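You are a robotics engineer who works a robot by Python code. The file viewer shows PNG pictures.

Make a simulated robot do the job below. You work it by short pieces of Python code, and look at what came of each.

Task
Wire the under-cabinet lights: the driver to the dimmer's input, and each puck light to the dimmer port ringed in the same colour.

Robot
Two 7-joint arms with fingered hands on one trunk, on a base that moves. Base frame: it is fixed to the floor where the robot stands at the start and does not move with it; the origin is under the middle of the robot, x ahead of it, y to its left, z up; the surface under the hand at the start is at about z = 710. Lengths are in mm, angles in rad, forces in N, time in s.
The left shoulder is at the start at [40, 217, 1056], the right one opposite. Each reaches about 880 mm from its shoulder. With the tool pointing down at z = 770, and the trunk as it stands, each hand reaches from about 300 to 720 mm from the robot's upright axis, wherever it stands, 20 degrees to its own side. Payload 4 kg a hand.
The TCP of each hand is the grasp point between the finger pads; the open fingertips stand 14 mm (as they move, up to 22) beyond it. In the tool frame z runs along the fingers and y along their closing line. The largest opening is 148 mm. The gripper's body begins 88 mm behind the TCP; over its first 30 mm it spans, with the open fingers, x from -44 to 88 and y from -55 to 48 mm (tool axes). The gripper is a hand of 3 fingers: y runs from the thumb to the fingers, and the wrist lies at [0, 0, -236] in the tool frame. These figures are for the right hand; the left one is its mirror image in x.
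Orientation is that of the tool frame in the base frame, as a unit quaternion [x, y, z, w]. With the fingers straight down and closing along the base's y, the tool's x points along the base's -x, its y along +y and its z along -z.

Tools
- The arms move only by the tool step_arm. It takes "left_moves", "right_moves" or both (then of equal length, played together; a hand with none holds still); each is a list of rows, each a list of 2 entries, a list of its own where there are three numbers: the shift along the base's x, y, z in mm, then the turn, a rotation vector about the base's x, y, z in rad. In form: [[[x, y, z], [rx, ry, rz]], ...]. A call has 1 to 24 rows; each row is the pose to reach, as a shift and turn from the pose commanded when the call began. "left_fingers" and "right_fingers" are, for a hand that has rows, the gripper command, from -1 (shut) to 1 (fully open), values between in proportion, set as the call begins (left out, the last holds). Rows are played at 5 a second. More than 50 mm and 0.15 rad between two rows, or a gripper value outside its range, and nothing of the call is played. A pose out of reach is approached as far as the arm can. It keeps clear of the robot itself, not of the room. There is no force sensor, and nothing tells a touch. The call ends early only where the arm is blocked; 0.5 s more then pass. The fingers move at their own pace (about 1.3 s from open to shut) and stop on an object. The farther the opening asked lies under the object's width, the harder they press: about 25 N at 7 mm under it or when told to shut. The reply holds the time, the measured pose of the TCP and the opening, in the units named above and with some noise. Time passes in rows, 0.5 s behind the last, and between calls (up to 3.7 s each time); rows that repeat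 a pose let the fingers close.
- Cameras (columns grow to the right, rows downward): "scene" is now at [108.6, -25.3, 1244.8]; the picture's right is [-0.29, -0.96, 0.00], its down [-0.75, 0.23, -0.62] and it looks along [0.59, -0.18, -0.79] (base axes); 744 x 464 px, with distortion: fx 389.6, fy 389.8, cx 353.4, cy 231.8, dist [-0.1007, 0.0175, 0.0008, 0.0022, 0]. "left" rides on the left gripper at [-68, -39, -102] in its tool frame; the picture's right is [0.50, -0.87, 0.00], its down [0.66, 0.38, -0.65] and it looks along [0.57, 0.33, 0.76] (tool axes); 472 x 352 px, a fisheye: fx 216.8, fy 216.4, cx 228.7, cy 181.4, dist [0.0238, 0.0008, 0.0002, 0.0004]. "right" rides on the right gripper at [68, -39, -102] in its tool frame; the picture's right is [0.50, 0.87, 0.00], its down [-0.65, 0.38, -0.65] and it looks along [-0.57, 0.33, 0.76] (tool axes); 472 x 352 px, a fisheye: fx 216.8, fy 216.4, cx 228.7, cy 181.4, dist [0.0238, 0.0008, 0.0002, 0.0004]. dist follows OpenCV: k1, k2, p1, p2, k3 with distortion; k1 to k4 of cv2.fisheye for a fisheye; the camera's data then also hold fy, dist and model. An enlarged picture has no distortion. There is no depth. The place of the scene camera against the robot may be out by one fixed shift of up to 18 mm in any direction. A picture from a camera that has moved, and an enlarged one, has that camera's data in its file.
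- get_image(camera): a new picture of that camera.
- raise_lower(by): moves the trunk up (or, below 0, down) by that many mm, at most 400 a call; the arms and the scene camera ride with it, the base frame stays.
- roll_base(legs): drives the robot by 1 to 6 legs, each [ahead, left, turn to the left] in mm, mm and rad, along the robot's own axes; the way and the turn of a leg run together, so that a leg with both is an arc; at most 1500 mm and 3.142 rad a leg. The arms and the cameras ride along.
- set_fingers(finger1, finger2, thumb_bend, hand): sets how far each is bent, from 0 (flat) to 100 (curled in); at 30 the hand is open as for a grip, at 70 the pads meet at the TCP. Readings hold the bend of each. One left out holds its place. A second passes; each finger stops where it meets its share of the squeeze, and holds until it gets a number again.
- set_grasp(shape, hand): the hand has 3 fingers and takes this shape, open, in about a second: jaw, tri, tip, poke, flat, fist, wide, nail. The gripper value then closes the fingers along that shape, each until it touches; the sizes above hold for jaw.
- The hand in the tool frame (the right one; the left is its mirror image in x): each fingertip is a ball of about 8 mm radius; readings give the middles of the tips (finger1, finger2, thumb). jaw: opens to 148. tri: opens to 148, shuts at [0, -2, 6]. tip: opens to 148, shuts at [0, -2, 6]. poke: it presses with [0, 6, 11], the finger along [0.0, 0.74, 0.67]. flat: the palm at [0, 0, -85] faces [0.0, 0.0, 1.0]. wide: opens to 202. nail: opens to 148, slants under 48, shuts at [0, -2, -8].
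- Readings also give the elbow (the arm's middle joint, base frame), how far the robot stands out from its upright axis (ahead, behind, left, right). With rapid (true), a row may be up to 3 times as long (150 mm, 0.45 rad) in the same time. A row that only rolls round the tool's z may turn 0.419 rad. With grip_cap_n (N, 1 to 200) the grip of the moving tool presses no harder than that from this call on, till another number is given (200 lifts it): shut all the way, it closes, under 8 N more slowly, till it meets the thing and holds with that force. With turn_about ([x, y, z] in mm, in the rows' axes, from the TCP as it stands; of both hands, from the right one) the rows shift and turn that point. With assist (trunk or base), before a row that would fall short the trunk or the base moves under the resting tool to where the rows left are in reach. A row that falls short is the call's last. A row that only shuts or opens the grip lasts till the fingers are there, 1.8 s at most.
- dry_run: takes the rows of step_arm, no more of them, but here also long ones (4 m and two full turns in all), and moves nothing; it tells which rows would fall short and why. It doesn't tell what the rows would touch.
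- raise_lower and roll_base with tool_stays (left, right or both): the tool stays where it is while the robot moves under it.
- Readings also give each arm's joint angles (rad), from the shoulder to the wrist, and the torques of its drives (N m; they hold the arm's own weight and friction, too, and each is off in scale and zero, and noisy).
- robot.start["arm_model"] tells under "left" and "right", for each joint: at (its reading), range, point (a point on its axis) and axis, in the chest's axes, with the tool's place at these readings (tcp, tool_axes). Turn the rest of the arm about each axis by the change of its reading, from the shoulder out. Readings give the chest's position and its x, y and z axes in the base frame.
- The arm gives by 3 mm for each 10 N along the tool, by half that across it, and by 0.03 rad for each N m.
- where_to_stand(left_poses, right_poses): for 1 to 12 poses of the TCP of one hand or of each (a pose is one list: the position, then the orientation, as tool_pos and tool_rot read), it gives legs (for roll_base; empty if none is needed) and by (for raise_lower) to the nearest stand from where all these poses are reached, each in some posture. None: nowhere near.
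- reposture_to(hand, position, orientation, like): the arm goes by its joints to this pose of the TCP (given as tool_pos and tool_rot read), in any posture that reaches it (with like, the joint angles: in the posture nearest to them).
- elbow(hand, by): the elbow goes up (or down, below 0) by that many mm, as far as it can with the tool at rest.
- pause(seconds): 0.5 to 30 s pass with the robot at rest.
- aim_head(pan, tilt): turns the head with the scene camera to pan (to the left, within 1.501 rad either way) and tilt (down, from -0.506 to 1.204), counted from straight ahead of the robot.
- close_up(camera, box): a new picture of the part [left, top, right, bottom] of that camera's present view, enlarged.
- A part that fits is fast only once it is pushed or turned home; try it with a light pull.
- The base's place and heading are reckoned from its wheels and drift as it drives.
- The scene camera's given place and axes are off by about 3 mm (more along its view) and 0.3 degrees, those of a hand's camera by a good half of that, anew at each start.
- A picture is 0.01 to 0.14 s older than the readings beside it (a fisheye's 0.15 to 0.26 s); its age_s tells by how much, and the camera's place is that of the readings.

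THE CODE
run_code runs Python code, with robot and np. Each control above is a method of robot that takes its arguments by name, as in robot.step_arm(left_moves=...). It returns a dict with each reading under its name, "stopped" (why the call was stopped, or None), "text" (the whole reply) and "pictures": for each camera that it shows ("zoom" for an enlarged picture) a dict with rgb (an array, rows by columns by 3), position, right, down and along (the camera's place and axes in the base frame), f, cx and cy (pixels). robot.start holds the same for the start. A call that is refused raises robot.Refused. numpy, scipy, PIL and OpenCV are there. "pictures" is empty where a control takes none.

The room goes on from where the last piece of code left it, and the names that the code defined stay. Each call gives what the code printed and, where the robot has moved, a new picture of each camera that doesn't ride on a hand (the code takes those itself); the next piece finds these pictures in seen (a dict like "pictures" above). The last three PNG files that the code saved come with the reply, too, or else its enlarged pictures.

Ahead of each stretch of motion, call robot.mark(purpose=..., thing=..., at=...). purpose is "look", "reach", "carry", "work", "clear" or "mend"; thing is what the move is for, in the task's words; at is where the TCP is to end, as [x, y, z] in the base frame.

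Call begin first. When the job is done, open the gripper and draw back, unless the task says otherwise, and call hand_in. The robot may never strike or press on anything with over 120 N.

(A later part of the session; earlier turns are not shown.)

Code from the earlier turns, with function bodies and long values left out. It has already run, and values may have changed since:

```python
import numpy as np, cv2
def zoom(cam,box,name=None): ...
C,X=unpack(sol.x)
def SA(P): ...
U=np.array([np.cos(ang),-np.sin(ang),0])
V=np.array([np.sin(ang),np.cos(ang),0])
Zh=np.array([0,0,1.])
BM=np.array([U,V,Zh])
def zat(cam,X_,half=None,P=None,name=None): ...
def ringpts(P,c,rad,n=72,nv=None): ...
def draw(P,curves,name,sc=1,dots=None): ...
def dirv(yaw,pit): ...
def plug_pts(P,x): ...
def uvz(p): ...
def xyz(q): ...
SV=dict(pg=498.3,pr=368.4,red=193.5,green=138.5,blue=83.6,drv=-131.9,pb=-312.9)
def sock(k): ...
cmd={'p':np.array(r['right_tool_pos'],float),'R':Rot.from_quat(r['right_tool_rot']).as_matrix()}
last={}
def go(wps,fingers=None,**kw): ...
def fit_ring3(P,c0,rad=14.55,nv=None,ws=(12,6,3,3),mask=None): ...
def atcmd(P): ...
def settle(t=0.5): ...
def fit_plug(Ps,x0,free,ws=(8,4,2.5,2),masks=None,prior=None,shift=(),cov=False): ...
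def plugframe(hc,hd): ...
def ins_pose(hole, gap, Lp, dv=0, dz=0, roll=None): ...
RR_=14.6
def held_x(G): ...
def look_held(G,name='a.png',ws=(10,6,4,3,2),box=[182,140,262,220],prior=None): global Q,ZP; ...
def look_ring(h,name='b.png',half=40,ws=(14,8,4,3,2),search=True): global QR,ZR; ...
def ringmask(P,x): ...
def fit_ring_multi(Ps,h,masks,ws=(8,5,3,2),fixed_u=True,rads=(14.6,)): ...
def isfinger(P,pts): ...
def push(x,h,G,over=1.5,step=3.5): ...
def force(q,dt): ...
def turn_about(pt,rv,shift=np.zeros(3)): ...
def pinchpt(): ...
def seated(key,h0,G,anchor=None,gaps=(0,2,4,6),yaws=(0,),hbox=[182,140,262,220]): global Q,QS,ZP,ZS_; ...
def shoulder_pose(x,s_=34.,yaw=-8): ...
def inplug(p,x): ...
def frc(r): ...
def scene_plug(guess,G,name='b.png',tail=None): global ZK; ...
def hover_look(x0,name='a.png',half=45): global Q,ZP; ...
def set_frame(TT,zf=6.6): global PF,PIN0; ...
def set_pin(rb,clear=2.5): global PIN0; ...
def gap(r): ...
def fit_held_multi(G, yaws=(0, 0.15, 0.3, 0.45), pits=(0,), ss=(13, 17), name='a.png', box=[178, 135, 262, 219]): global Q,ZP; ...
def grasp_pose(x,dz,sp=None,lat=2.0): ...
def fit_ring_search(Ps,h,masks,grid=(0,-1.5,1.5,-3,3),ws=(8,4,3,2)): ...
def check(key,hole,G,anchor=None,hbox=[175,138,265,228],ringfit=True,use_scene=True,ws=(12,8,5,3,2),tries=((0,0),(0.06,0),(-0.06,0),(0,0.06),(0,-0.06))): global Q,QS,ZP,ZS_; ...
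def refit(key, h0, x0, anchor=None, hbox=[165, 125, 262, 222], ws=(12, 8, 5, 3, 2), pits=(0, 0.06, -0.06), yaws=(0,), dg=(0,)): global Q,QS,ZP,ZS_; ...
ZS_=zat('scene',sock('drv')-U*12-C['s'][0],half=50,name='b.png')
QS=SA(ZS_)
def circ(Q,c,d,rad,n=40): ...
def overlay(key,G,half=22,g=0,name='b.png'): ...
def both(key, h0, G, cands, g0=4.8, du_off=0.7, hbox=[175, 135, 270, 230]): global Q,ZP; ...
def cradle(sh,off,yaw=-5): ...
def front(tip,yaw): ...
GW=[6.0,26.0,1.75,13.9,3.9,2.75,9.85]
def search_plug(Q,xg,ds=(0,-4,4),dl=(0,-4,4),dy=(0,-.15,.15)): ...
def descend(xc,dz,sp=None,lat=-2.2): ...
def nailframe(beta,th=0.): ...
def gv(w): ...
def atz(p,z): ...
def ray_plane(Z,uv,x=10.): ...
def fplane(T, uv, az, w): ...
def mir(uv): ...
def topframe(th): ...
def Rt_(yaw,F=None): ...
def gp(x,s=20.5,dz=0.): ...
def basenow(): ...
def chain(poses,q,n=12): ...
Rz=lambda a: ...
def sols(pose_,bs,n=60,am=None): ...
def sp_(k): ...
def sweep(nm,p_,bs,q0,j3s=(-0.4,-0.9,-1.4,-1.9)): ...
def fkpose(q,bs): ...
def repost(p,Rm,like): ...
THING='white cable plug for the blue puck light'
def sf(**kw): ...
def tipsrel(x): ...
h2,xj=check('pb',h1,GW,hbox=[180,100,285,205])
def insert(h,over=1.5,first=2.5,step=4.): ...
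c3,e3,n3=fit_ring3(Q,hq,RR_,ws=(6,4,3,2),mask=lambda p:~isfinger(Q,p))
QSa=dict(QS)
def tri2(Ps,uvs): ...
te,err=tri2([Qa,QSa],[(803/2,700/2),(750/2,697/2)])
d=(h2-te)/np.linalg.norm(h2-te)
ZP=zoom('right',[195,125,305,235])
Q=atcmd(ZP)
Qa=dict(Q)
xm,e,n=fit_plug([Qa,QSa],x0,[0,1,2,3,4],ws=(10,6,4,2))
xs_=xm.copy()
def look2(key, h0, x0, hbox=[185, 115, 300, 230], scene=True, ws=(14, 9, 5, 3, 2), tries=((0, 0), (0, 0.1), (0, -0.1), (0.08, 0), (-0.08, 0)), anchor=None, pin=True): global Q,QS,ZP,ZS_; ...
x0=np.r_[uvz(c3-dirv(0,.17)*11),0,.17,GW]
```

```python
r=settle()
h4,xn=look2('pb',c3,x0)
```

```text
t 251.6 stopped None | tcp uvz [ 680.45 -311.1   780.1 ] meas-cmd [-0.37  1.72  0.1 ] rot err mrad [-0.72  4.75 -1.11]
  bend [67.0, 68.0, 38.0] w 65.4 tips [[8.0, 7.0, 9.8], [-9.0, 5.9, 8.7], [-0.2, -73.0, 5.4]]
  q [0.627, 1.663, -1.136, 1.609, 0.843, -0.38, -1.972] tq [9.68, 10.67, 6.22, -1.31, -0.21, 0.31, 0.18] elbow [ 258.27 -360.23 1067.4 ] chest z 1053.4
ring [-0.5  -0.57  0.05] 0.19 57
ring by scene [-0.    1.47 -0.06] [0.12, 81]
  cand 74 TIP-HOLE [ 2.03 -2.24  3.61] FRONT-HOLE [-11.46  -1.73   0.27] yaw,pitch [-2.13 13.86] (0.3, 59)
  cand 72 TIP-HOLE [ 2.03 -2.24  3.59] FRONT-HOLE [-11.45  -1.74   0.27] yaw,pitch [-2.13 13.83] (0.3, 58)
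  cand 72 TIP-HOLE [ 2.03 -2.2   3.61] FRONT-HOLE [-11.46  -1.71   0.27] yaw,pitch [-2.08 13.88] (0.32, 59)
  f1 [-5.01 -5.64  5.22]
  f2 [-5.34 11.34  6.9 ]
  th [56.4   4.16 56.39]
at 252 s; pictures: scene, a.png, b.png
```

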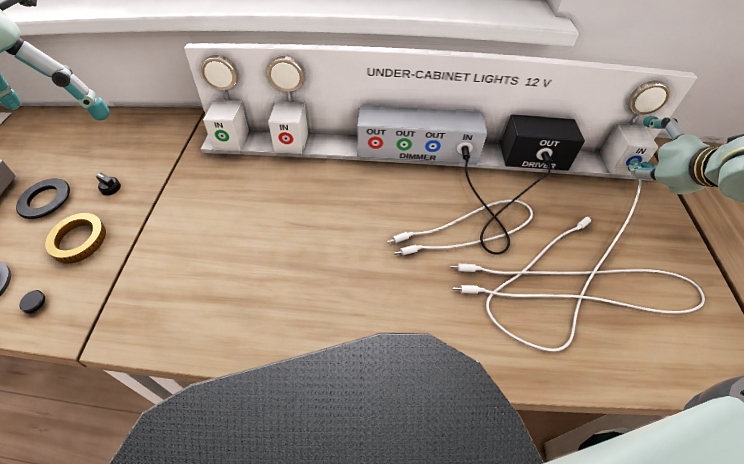

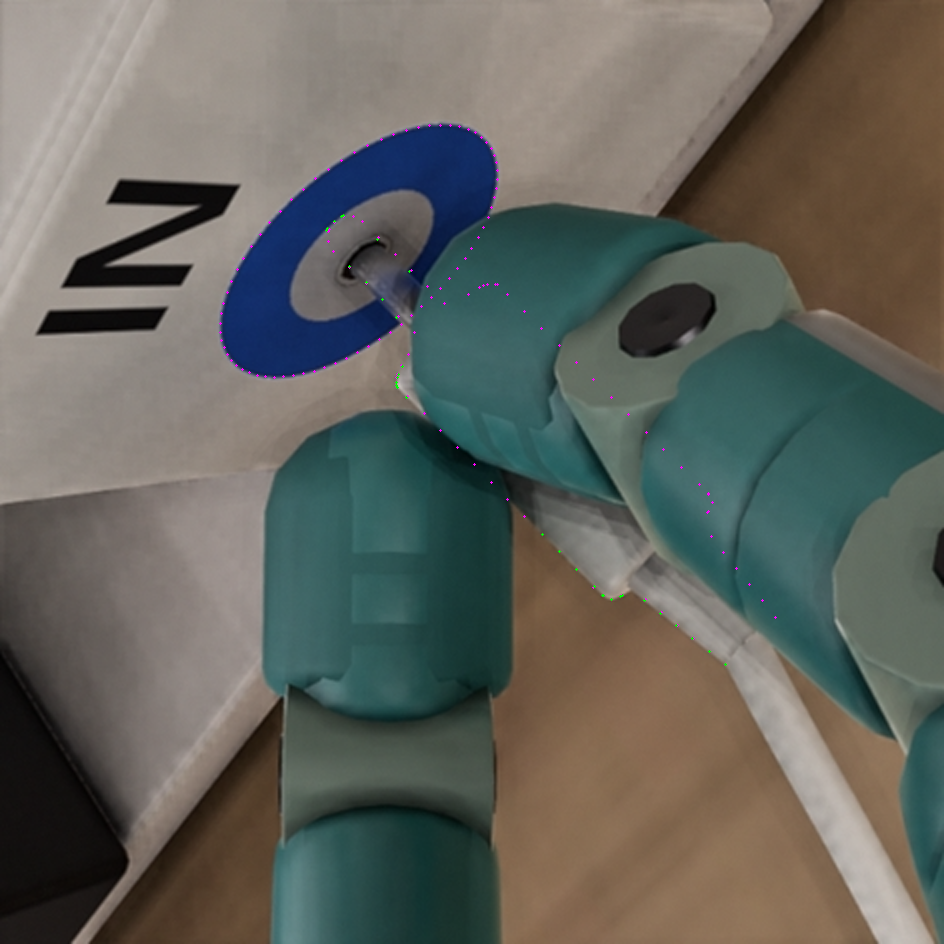

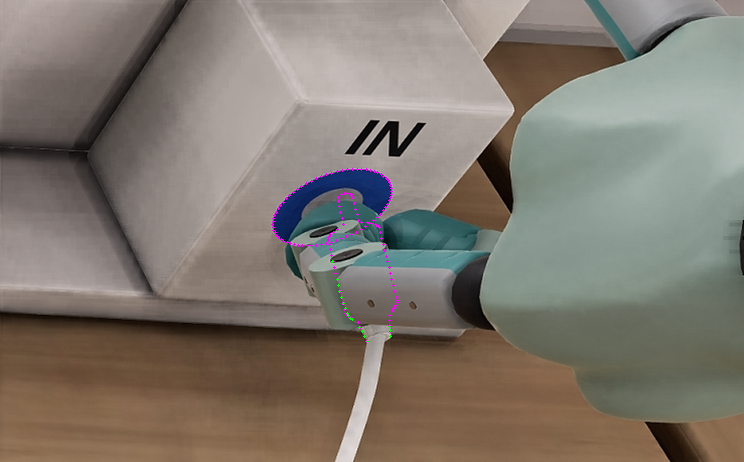

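```python
r=sf(finger1=61,finger2=61)
x0=np.r_[uvz(h4-dirv(0,.18)*11),0,.18,GW]
h5,xn=look2('pb',h4,x0)
```

```text
t 252.7 stopped None | tcp uvz [ 680.52 -311.28  779.9 ] meas-cmd [-0.29  1.53 -0.1 ] rot err mrad [-2.05  4.49 -4.81]
  bend [61.0, 61.0, 38.0] w 72.1 tips [[20.7, 11.5, 5.9], [-21.4, 11.9, 6.3], [-0.2, -73.0, 5.4]]
  q [0.628, 1.663, -1.136, 1.609, 0.843, -0.38, -1.97] tq [9.24, 9.8, 6.52, -0.8, -0.15, 0.37, 0.22] elbow [ 258.27 -360.23 1067.4 ] chest z 1053.4
ring [-0.02  0.24  0.07] 0.23 66
ring by scene [-0.    1.57  0.14] [0.12, 72]
  cand 150 TIP-HOLE [ 2.9  -0.14  0.34] FRONT-HOLE [-10.81  -0.17  -1.95] yaw,pitch [0.1  9.48] (0.3, 120)
  cand 150 TIP-HOLE [ 2.9  -0.13  0.34] FRONT-HOLE [-10.81  -0.16  -1.95] yaw,pitch [0.12 9.49] (0.3, 120)
  cand 148 TIP-HOLE [ 2.9  -0.14  0.33] FRONT-HOLE [-10.81  -0.16  -1.96] yaw,pitch [0.11 9.46] (0.31, 120)
  f1 [-11.89 -19.88   7.11]
  f2 [-11.72  22.22   6.51]
  th [51.79  0.74 62.75]
at 253 s; pictures: scene, a.png, b.png
```

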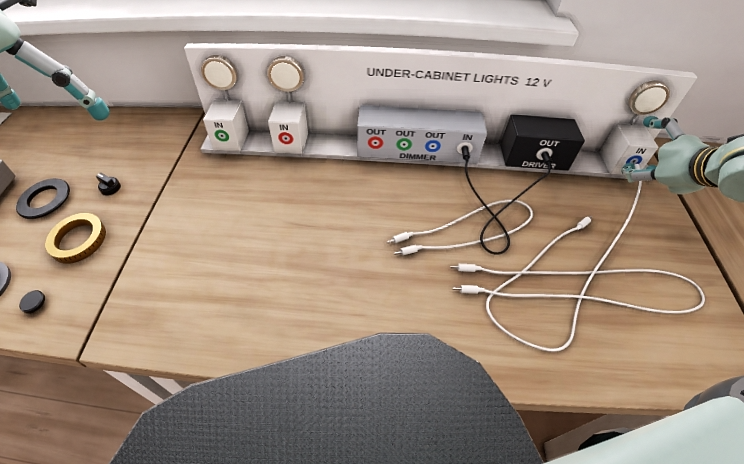

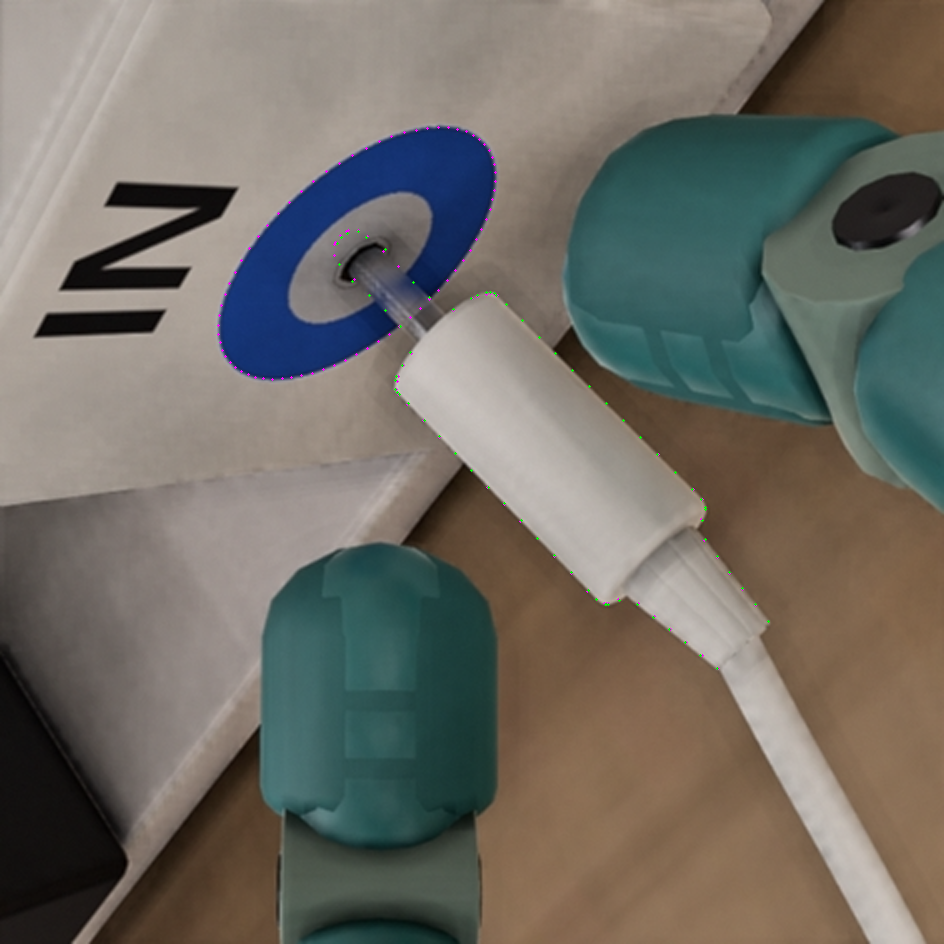

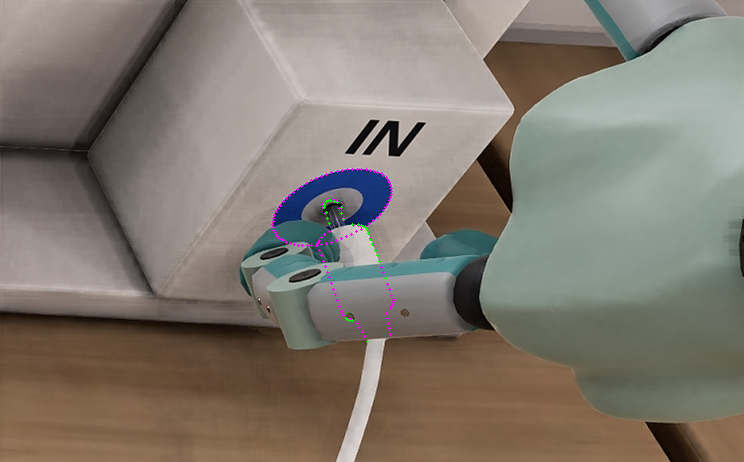

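```python
PINC=np.array([0,7.,7.3])
def pinch_at(x,s,lat,up,Rm):
    d=dirv(*x[3:5]);l=np.cross(Zh,d);l/=np.linalg.norm(l)
    return xyz(x[:3])-d*s+l*lat+np.cross(d,l)*up-Rm@PINC
RI=Rt_(0.,topframe(51))
pr_=pinch_at(xn,22.,1.0,-2.5,RI);print((pr_-cmd['p'])@BM.T)
r=go([(pr_,RI,8)])
r=sf(finger1=71,finger2=71)
h6,xo=look2('pb',h5,xn)
```

```text
[-12.56   0.18 -13.72]
t 254.0 stopped None | tcp uvz [ 667.8  -312.61  764.9 ] meas-cmd [-0.45  0.03 -1.37] rot err mrad [ 3.97 -0.99 -0.41]
  bend [61.0, 61.0, 38.0] w 72.1 tips [[20.7, 11.5, 5.9], [-21.4, 11.9, 6.3], [-0.2, -73.0, 5.4]]
  q [0.667, 1.672, -1.243, 1.635, 0.585, -0.335, -1.733] tq [9.06, 10.09, 5.79, -0.03, -0.28, 0.05, 0.17] elbow [ 252.12 -358.6  1066.1 ] chest z 1053.4
t 255.1 stopped None | tcp uvz [ 667.23 -311.44  765.9 ] meas-cmd [-1.03  1.2  -0.37] rot err mrad [1.28 3.01 0.14]
  bend [68.0, 67.0, 38.0] w 62.3 tips [[11.3, 4.0, 6.8], [-11.7, 4.2, 7.8], [-0.2, -73.0, 5.4]]
  q [0.667, 1.674, -1.244, 1.639, 0.585, -0.337, -1.731] tq [9.39, 10.1, 7.56, -1.59, -0.23, 0.22, 0.17] elbow [ 252.42 -363.11 1067.9 ] chest z 1053.4
ring [ 0.92 -0.26  0.62] 0.12 56
ring by scene [ 0.   1.6 -0. ] [0.08, 100]
  cand 169 TIP-HOLE [ 3.96 -0.04  0.03] FRONT-HOLE [-9.9   0.03 -1.03] yaw,pitch [-0.31  4.35] (0.2, 118)
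  cand 169 TIP-HOLE [ 3.96 -0.04  0.03] FRONT-HOLE [-9.9   0.03 -1.03] yaw,pitch [-0.31  4.35] (0.2, 118)
  cand 169 TIP-HOLE [ 3.96 -0.04  0.03] FRONT-HOLE [-9.9   0.03 -1.03] yaw,pitch [-0.31  4.35] (0.2, 118)
  f1 [-21.89 -10.4   -3.34]
  f2 [-21.42  12.61  -4.16]
  th [29.89  1.36 53.62]
at 255 s; pictures: scene, a.png, b.png
```

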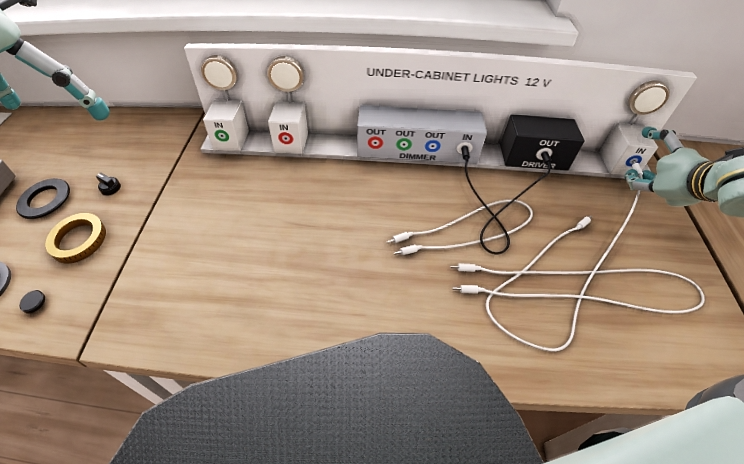

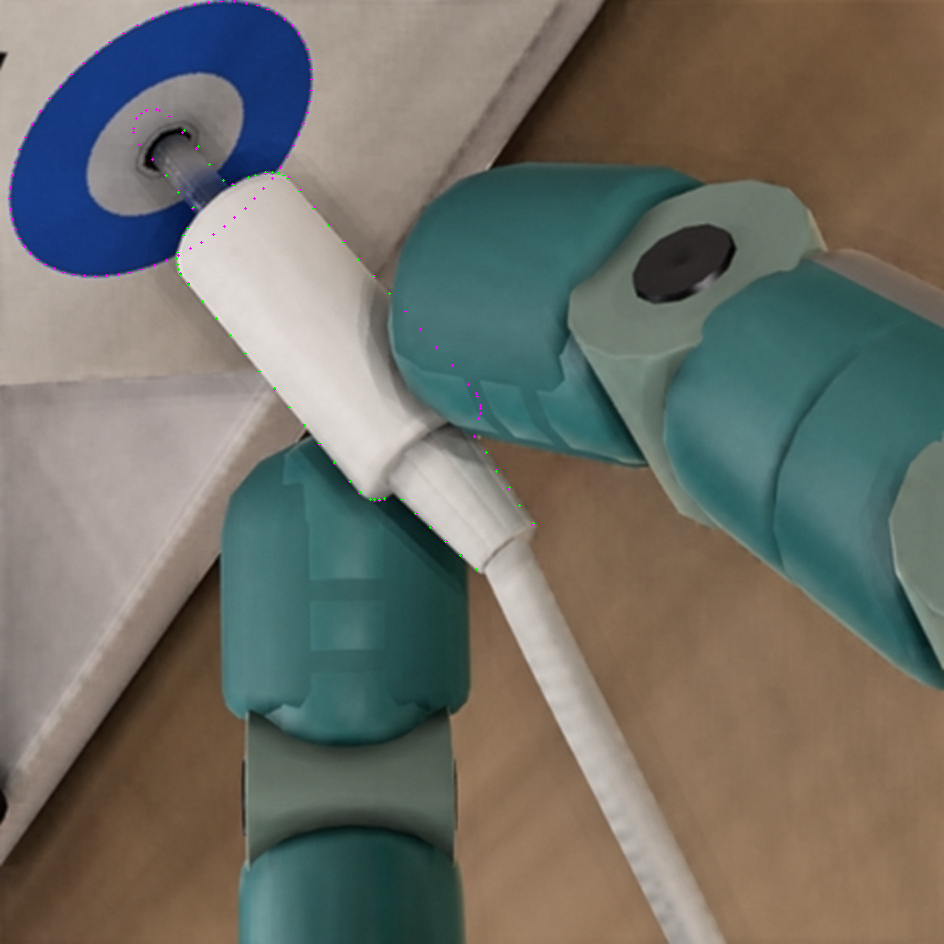

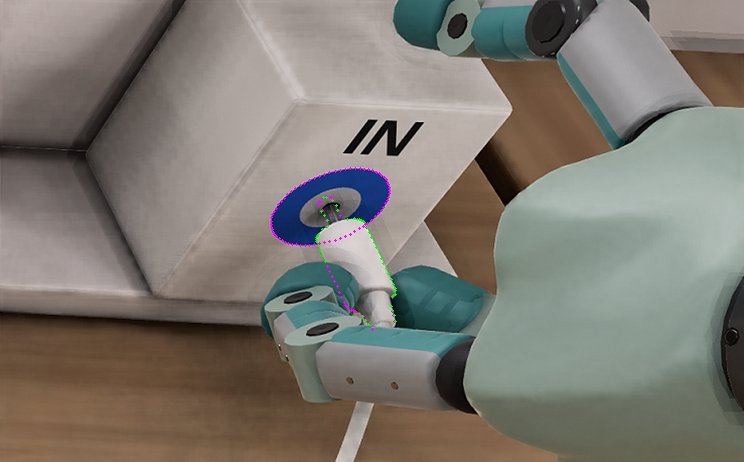

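```python
robot.mark(purpose='work',thing=THING,at=[float(v) for v in cmd['p']+U*12+Zh*2])
t0=np.array(last['right_joint torques']);p0=cmd['p'].copy()
r=go([(p0+Zh*2.0+U*1,RI),(p0+Zh*2.0+U*5.5,RI,2.3)]);r=settle();print(frc(r))
x0=np.r_[uvz(h6-U*6),0,0,GW]
h7,xp=look2('pb',h6,x0,hbox=[175,105,285,215])
```

```text
t 256.3 stopped None | tcp uvz [ 672.56 -311.57  768.1 ] meas-cmd [-1.2   1.07 -0.17] rot err mrad [0.56 3.49 1.64]
  bend [67.0, 67.0, 38.0] w 62.8 tips [[11.3, 4.0, 6.8], [-12.0, 4.6, 8.1], [-0.2, -73.0, 5.4]]
  q [0.646, 1.667, -1.208, 1.621, 0.656, -0.339, -1.805] tq [10.75, 9.81, 8.03, -2.63, -0.37, 0.54, 0.18] elbow [ 251.25 -359.38 1066.1 ] chest z 1053.4
t 256.8 stopped None | tcp uvz [ 672.59 -311.66  767.8 ] meas-cmd [-1.16  0.98 -0.47] rot err mrad [0.56 3.49 1.64]
  bend [67.0, 67.0, 38.0] w 62.8 tips [[11.3, 4.0, 6.8], [-12.0, 4.6, 8.1], [-0.2, -73.0, 5.4]]
  q [0.646, 1.667, -1.21, 1.621, 0.654, -0.337, -1.805] tq [11.3, 10.2, 7.99, -2.14, -0.37, 0.36, 0.23] elbow [ 252.82 -359.83 1066.3 ] chest z 1053.4
[2.35 0.04 0.56]
ring [ 0.78  0.53 -0.4 ] 0.2 56
ring by scene [-0.    1.46 -0.  ] [0.1, 93]
  cand 160 TIP-HOLE [ 8.12 -0.03  0.07] FRONT-HOLE [-5.78 -0.15 -0.33] yaw,pitch [0.53 1.67] (0.2, 112)
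  cand 156 TIP-HOLE [ 8.12 -0.    0.07] FRONT-HOLE [-5.77 -0.15 -0.34] yaw,pitch [0.59 1.69] (0.21, 111)
  cand 154 TIP-HOLE [ 8.12 -0.    0.07] FRONT-HOLE [-5.78 -0.14 -0.34] yaw,pitch [0.59 1.69] (0.22, 111)
  f1 [-21.21 -10.42  -2.67]
  f2 [-20.4   12.87  -3.97]
  th [28.01  0.64 56.65]
at 257 s; pictures: scene, a.png, b.png
```

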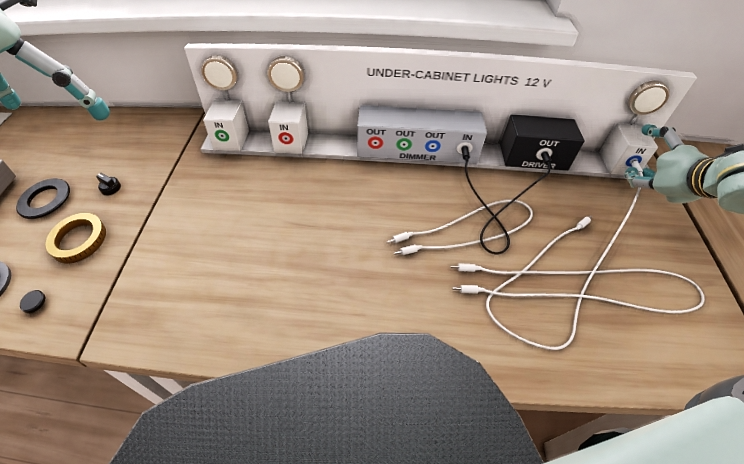

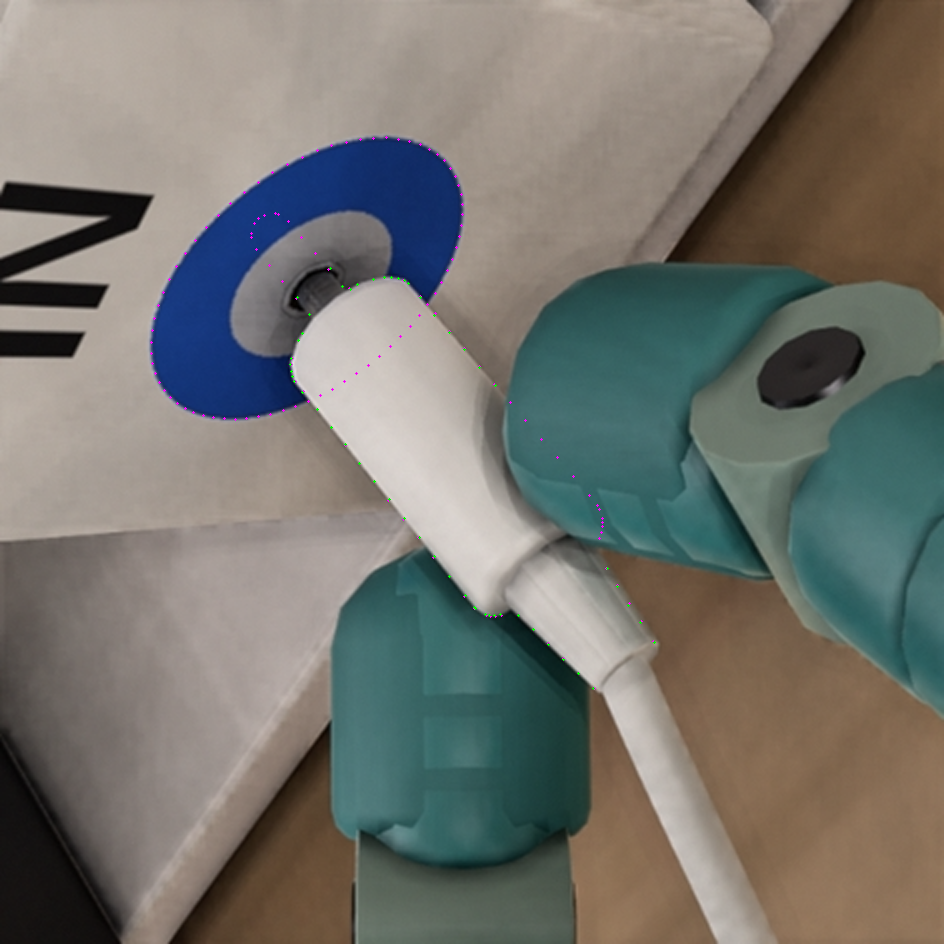

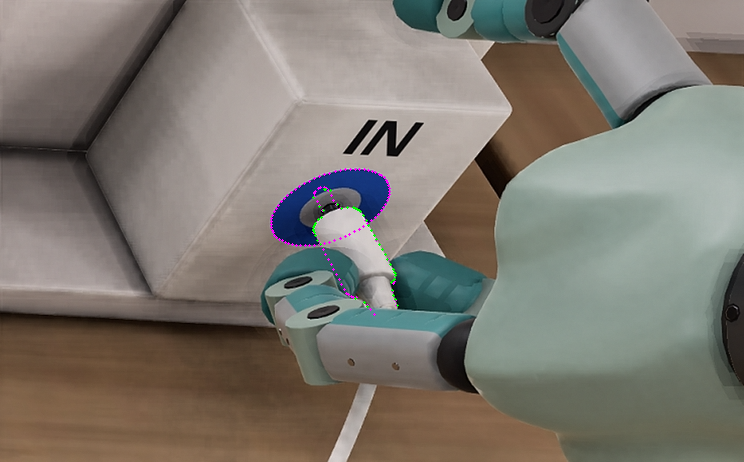

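```python
p0=cmd['p'].copy()
r=go([(p0+Zh*0.5+U*7,RI,2.4)]);r=settle();print(frc(r))
x0=np.r_[uvz(h7-U*1.5),0,0,GW]
h8,xq=look2('pb',h7,x0,hbox=[175,105,285,215],ws=(12,8,5,3,2))
```

```text
t 257.8 stopped None | tcp uvz [ 675.69 -312.68  768.  ] meas-cmd [-5.06 -0.04 -0.77] rot err mrad [1.57 8.21 0.88]
  bend [67.0, 66.0, 38.0] w 64.5 tips [[10.0, 6.5, 7.3], [-11.8, 6.1, 8.1], [-0.2, -73.0, 5.4]]
  q [0.63, 1.653, -1.178, 1.597, 0.723, -0.339, -1.876] tq [12.03, 9.55, 8.85, -2.36, -0.44, 0.6, 0.14] elbow [ 255.42 -359.32 1062.8 ] chest z 1052.9
t 258.4 stopped None | tcp uvz [ 676.1  -312.62  768.  ] meas-cmd [-4.65  0.02 -0.77] rot err mrad [1.57 8.21 0.88]
  bend [67.0, 66.0, 38.0] w 64.5 tips [[10.0, 6.5, 7.3], [-11.8, 6.1, 8.1], [-0.2, -73.0, 5.4]]
  q [0.63, 1.651, -1.178, 1.597, 0.723, -0.339, -1.876] tq [13.37, 9.72, 8.61, -2.65, -0.37, 0.68, 0.29] elbow [ 258.49 -360.79 1061.4 ] chest z 1052.9
[5.33 0.71 0.58]
ring [1.6  0.52 0.21] 0.25 52
ring by scene [0.   1.42 0.04] [0.1, 75]
  cand 149 TIP-HOLE [ 9.65 -0.01  0.24] FRONT-HOLE [-4.24 -0.16 -0.27] yaw,pitch [0.62 2.08] (0.2, 104)
  cand 149 TIP-HOLE [ 9.65 -0.01  0.24] FRONT-HOLE [-4.24 -0.16 -0.27] yaw,pitch [0.62 2.08] (0.2, 104)
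  cand 102 TIP-HOLE [12.39  0.37  0.36] FRONT-HOLE [-1.5   0.05 -0.12] yaw,pitch [1.35 1.98] (0.5, 102)
  f1 [-18.64  -9.64  -4.64]
  f2 [-17.54  12.15  -4.87]
  th [32.28  0.04 56.53]
at 258 s; pictures: scene, a.png, b.png
```

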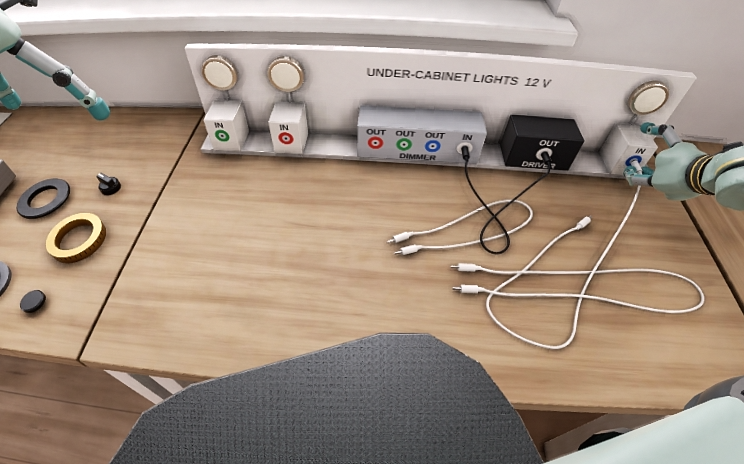

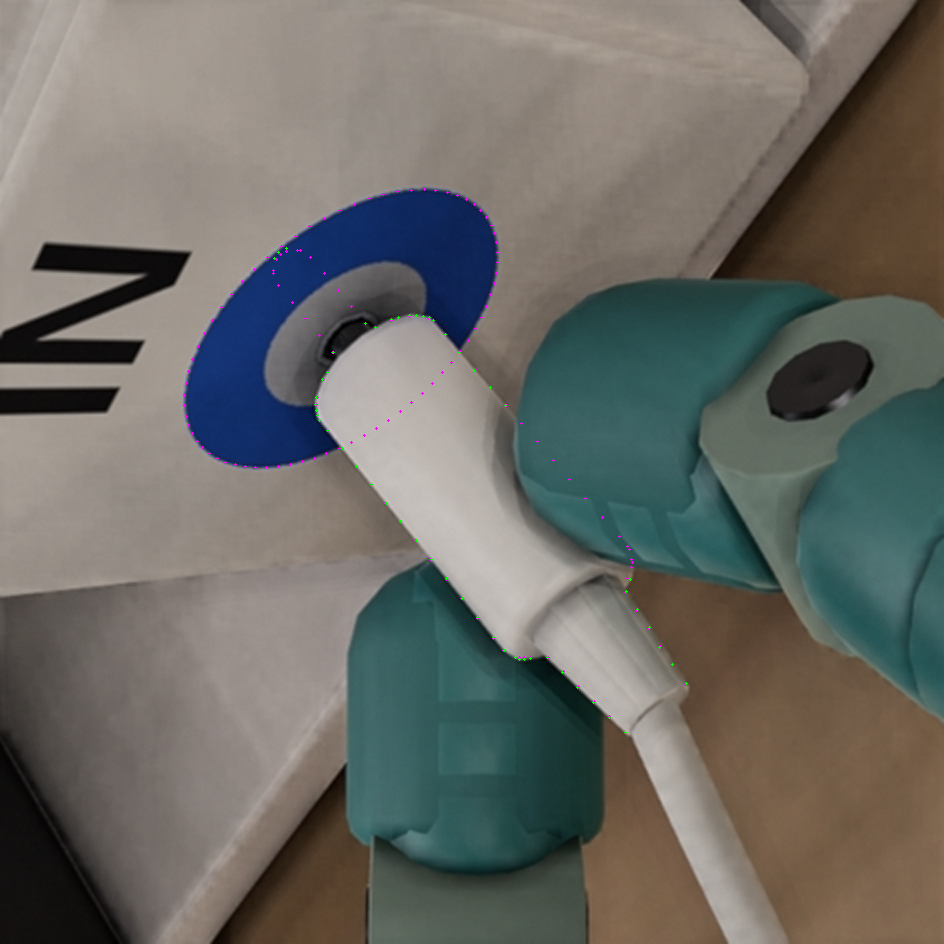

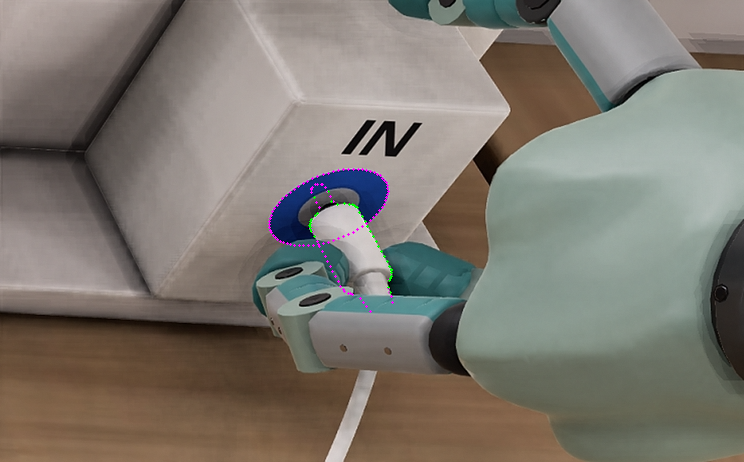

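```python
HPB=h6.copy()   # socket, with the arm unloaded
xq0=xq.copy();xq0[:3]=uvz(xyz(xq[:3])+HPB-h8)
r=sf(finger1=63,finger2=63)
PINC=np.array([0,3.8,7.2])
pr_=pinch_at(xq0,32.,1.1,-1.8,RI);print((pr_-cmd['p'])@BM.T)
r=go([(pr_,RI,8)])
r=sf(finger1=72,finger2=72)
h9,xr=look2('pb',HPB,xq0,hbox=[170,100,280,210],ws=(12,8,5,3,2))
```

```text
t 259.6 stopped None | tcp uvz [ 681.36 -312.57  769.4 ] meas-cmd [0.6  0.07 0.63] rot err mrad [-0.22  0.8   0.67]
  bend [63.0, 63.0, 38.0] w 70.3 tips [[18.4, 11.3, 5.7], [-17.6, 11.5, 5.7], [-0.2, -73.0, 5.4]]
  q [0.634, 1.648, -1.175, 1.59, 0.719, -0.337, -1.876] tq [9.79, 10.23, 6.27, -0.73, -0.09, 0.26, 0.24] elbow [ 258.71 -359.73 1065.  ] chest z 1052.5
[-17.58  -0.46   0.38]
t 260.7 stopped None | tcp uvz [ 663.59 -313.65  769.7 ] meas-cmd [ 0.41 -0.55  0.54] rot err mrad [-0.22  0.8   0.67]
  bend [63.0, 63.0, 38.0] w 70.6 tips [[18.4, 11.3, 5.7], [-17.6, 11.5, 5.7], [-0.2, -73.0, 5.4]]
  q [0.665, 1.688, -1.246, 1.653, 0.567, -0.335, -1.71] tq [9.02, 10.34, 5.72, -0.47, -0.29, 0.14, 0.24] elbow [ 245.42 -363.11 1072.2 ] chest z 1052.5
t 262.0 stopped None | tcp uvz [ 662.29 -313.63  768.3 ] meas-cmd [-0.89 -0.53 -0.86] rot err mrad [-0.22  4.02 -0.57]
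  bend [70.0, 70.0, 38.0] w 60.7 tips [[8.0, 1.9, 4.6], [-8.5, 2.9, 4.9], [-0.2, -73.0, 5.4]]
  q [0.663, 1.691, -1.248, 1.656, 0.567, -0.335, -1.709] tq [10.02, 10.39, 7.88, -1.65, -0.28, 0.22, 0.16] elbow [ 248.52 -363.06 1071.7 ] chest z 1054.0
ring [-0.04  0.67 -0.55] 0.15 58
ring by scene [-0.    1.59  0.01] [0.08, 97]
  cand 136 TIP-HOLE [9.66 0.07 0.07] FRONT-HOLE [-4.23 -0.32  0.44] yaw,pitch [ 1.62 -1.52] (0.2, 95)
  cand 131 TIP-HOLE [9.66 0.06 0.06] FRONT-HOLE [-4.23 -0.33  0.44] yaw,pitch [ 1.59 -1.56] (0.22, 94)
  cand 131 TIP-HOLE [9.65 0.06 0.09] FRONT-HOLE [-4.24 -0.33  0.45] yaw,pitch [ 1.6  -1.48] (0.22, 94)
  f1 [-32.91  -6.82  -0.88]
  f2 [-32.81   9.68  -1.84]
  th [13.52  0.02 58.07]
at 262 s; pictures: scene, a.png, b.png
```

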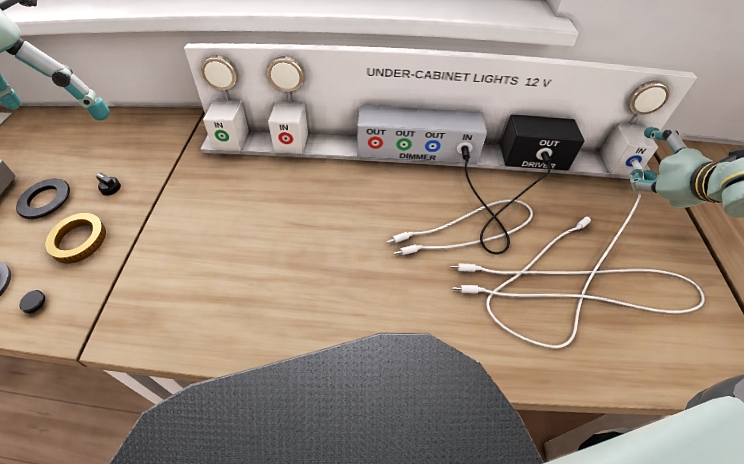

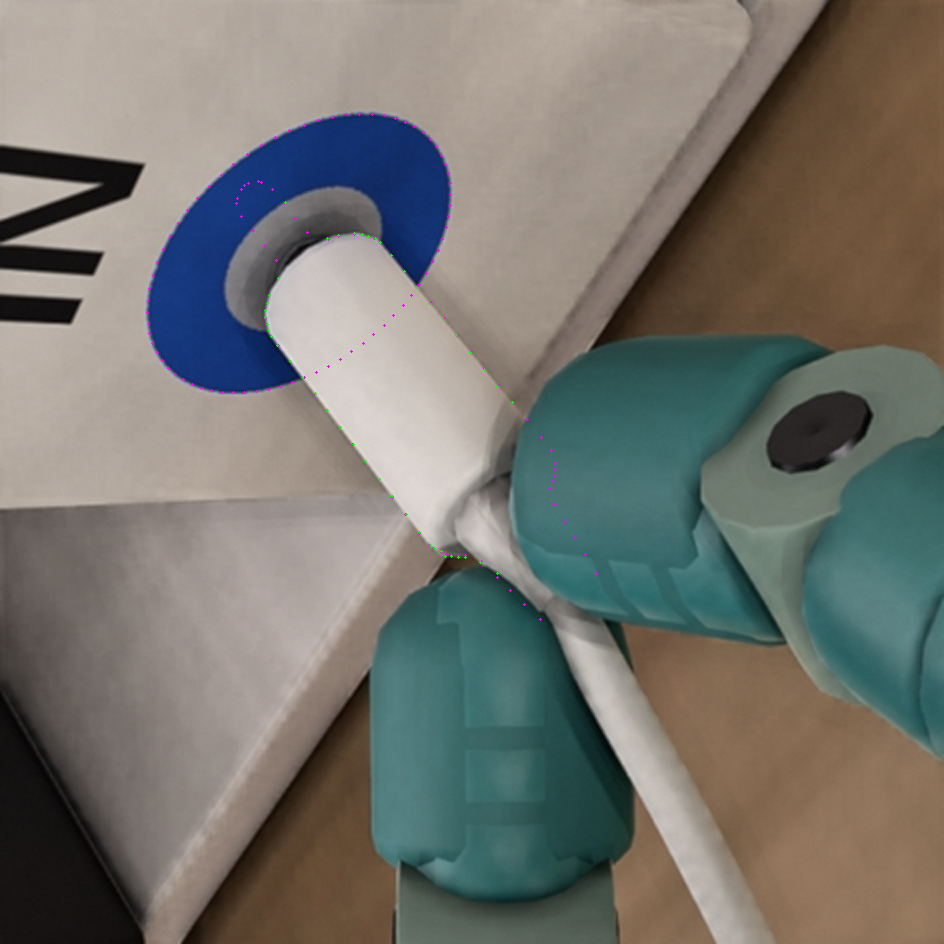

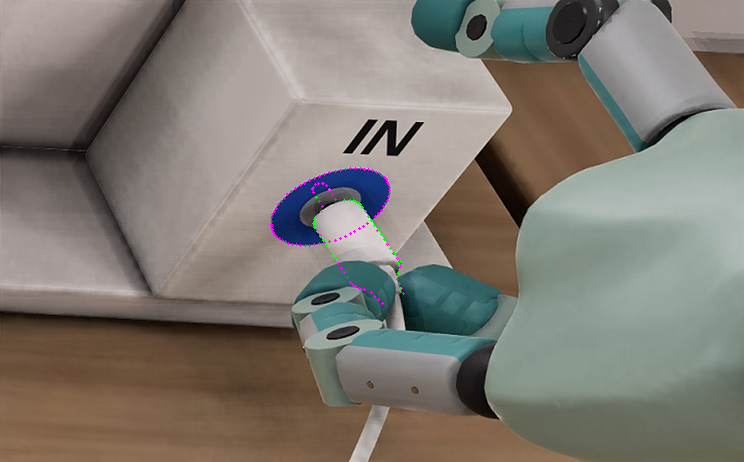

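```python
robot.mark(purpose='work',thing=THING,at=[float(v) for v in cmd['p']+U*12])
P_TAIL=cmd['p'].copy()
r=go([(P_TAIL+U*8+V*0.8-Zh*0.3,RI,2.7)]);r=settle();print(frc(r))
x0=np.r_[uvz(h9+U*2-U*3.5),0,0,GW]
h10,xs=look2('pb',h9+U*2,x0,hbox=[170,100,280,210],ws=(12,8,5,3,2))
```

```text
t 263.3 stopped None | tcp uvz [ 667.52 -313.8   767.3 ] meas-cmd [-3.65 -1.5  -1.56] rot err mrad [-0.93  7.72 -0.32]
  bend [70.0, 70.0, 38.0] w 61.2 tips [[9.1, 3.7, 4.1], [-9.0, 3.8, 5.3], [-0.2, -73.0, 5.4]]
  q [0.639, 1.676, -1.211, 1.634, 0.634, -0.337, -1.777] tq [12.86, 9.83, 8.74, -2.26, -0.51, 0.34, 0.23] elbow [ 252.17 -362.78 1067.  ] chest z 1053.8
t 264.0 stopped None | tcp uvz [ 667.58 -313.67  767.  ] meas-cmd [-3.6  -1.37 -1.86] rot err mrad [-2.43  5.52  0.21]
  bend [70.0, 70.0, 38.0] w 61.0 tips [[7.2, 2.7, 5.2], [-7.8, 3.1, 5.7], [-0.2, -73.0, 5.4]]
  q [0.639, 1.676, -1.211, 1.634, 0.63, -0.339, -1.773] tq [12.91, 10.39, 8.8, -2.37, -0.49, 0.33, 0.14] elbow [ 252.17 -362.78 1067.  ] chest z 1053.8
[ 4.23 -0.26  1.34]
ring [0.34 0.57 0.52] 0.23 56
ring by scene [ 0.    1.54 -0.02] [0.09, 98]
  cand 144 TIP-HOLE [13.38  0.14  0.03] FRONT-HOLE [-0.51 -0.27  0.44] yaw,pitch [ 1.69 -1.71] (0.21, 102)
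  cand 144 TIP-HOLE [13.39  0.16 -0.06] FRONT-HOLE [-0.49 -0.26  0.41] yaw,pitch [ 1.74 -1.91] (0.21, 102)
  cand 142 TIP-HOLE [13.38  0.14  0.03] FRONT-HOLE [-0.51 -0.27  0.44] yaw,pitch [ 1.69 -1.71] (0.22, 102)
  f1 [-30.94  -5.87  -2.76]
  f2 [-30.34   9.12  -3.36]
  th [15.28  0.12 57.36]
at 264 s; pictures: scene, a.png, b.png
```

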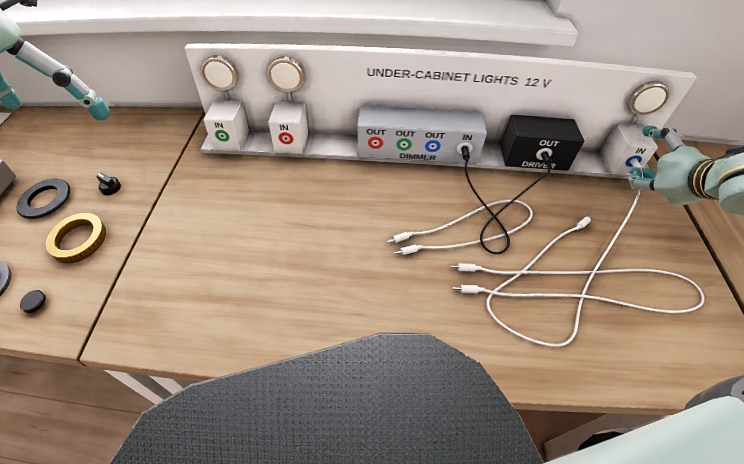

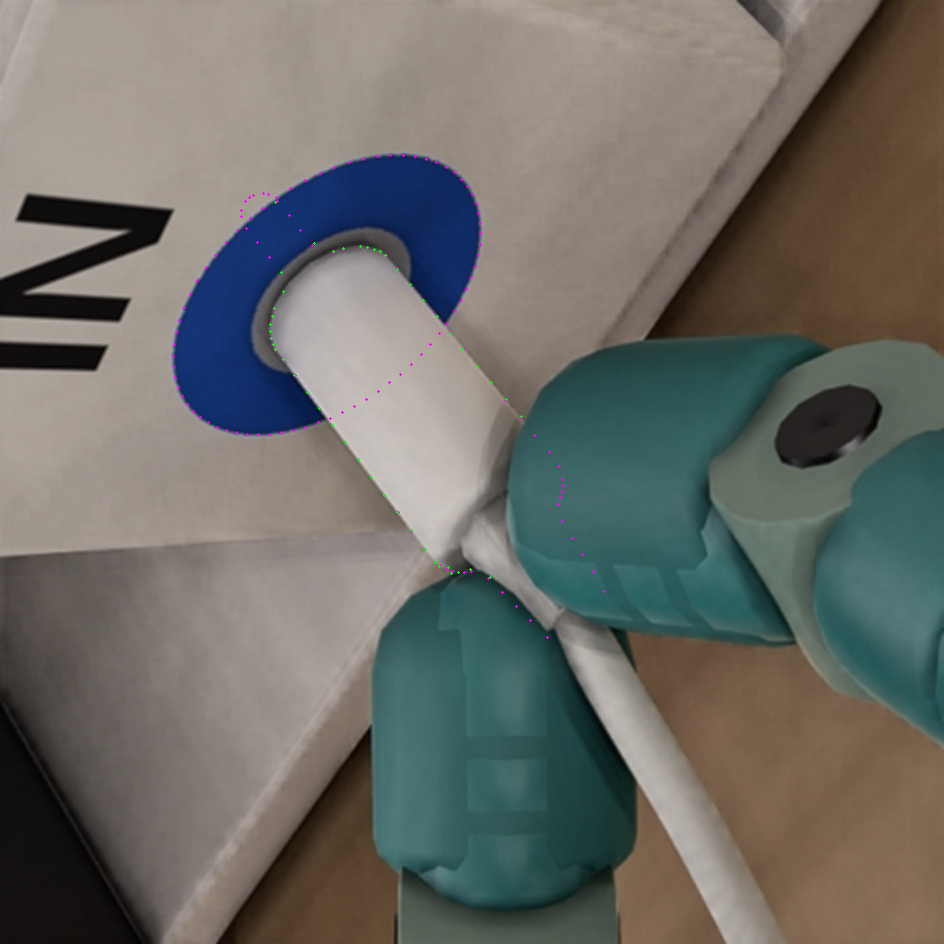

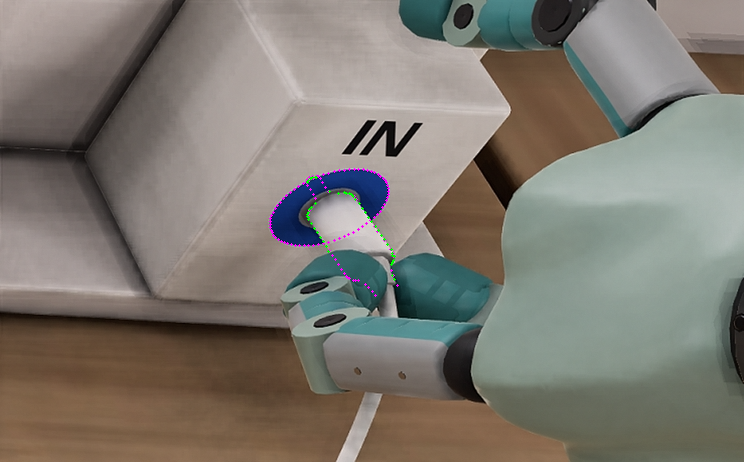

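```python
r=go([(P_TAIL+U*12+V*1.2+Zh*0.2,RI,2.7)]);r=settle();print(frc(r))
x0=np.r_[uvz(h10+U*2-U*0.2),0,0,GW]
h11,xs=look2('pb',h10+U*2,x0,hbox=[170,100,280,210],ws=(10,6,4,3,2))
```

```text
t 265.0 stopped None | tcp uvz [ 670.74 -313.48  769.6 ] meas-cmd [-4.44 -1.58  0.24] rot err mrad [-2.43  5.52  0.21]
  bend [69.0, 69.0, 38.0] w 62.9 tips [[7.6, 4.9, 5.9], [-9.3, 5.0, 5.8], [-0.2, -73.0, 5.4]]
  q [0.628, 1.665, -1.192, 1.618, 0.668, -0.337, -1.815] tq [12.41, 9.5, 9.63, -3.02, -0.45, 0.42, 0.09] elbow [ 253.34 -362.2  1068.5 ] chest z 1054.2
t 265.6 stopped None | tcp uvz [ 670.35 -312.77  769.7 ] meas-cmd [-4.83 -0.87  0.34] rot err mrad [0.56 6.71 0.39]
  bend [70.0, 69.0, 38.0] w 62.4 tips [[8.3, 4.3, 5.3], [-9.3, 5.0, 5.8], [-0.2, -73.0, 5.4]]
  q [0.628, 1.665, -1.192, 1.618, 0.668, -0.337, -1.815] tq [13.58, 9.17, 9.68, -2.94, -0.56, 0.57, 0.15] elbow [ 253.34 -362.2  1068.5 ] chest z 1054.2
[ 9.6   0.15 -0.33]
ring [-1.35  0.53  0.57] 0.25 49
ring by scene [0.   1.56 0.01] [0.09, 92]
  cand 125 TIP-HOLE [13.9   0.02  0.35] FRONT-HOLE [ 0.01 -0.13  0.08] yaw,pitch [0.6  1.14] (0.27, 96)
  cand 125 TIP-HOLE [13.9   0.02  0.35] FRONT-HOLE [ 0.01 -0.13  0.08] yaw,pitch [0.6  1.14] (0.27, 96)
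  cand 125 TIP-HOLE [13.91  0.03  0.33] FRONT-HOLE [ 0.01 -0.12  0.07] yaw,pitch [0.62 1.1 ] (0.27, 96)
  f1 [-29.04  -7.85  -2.26]
  f2 [-28.93   9.75  -3.13]
  th [20.95  0.14 56.76]
at 266 s; pictures: scene, a.png, b.png
```

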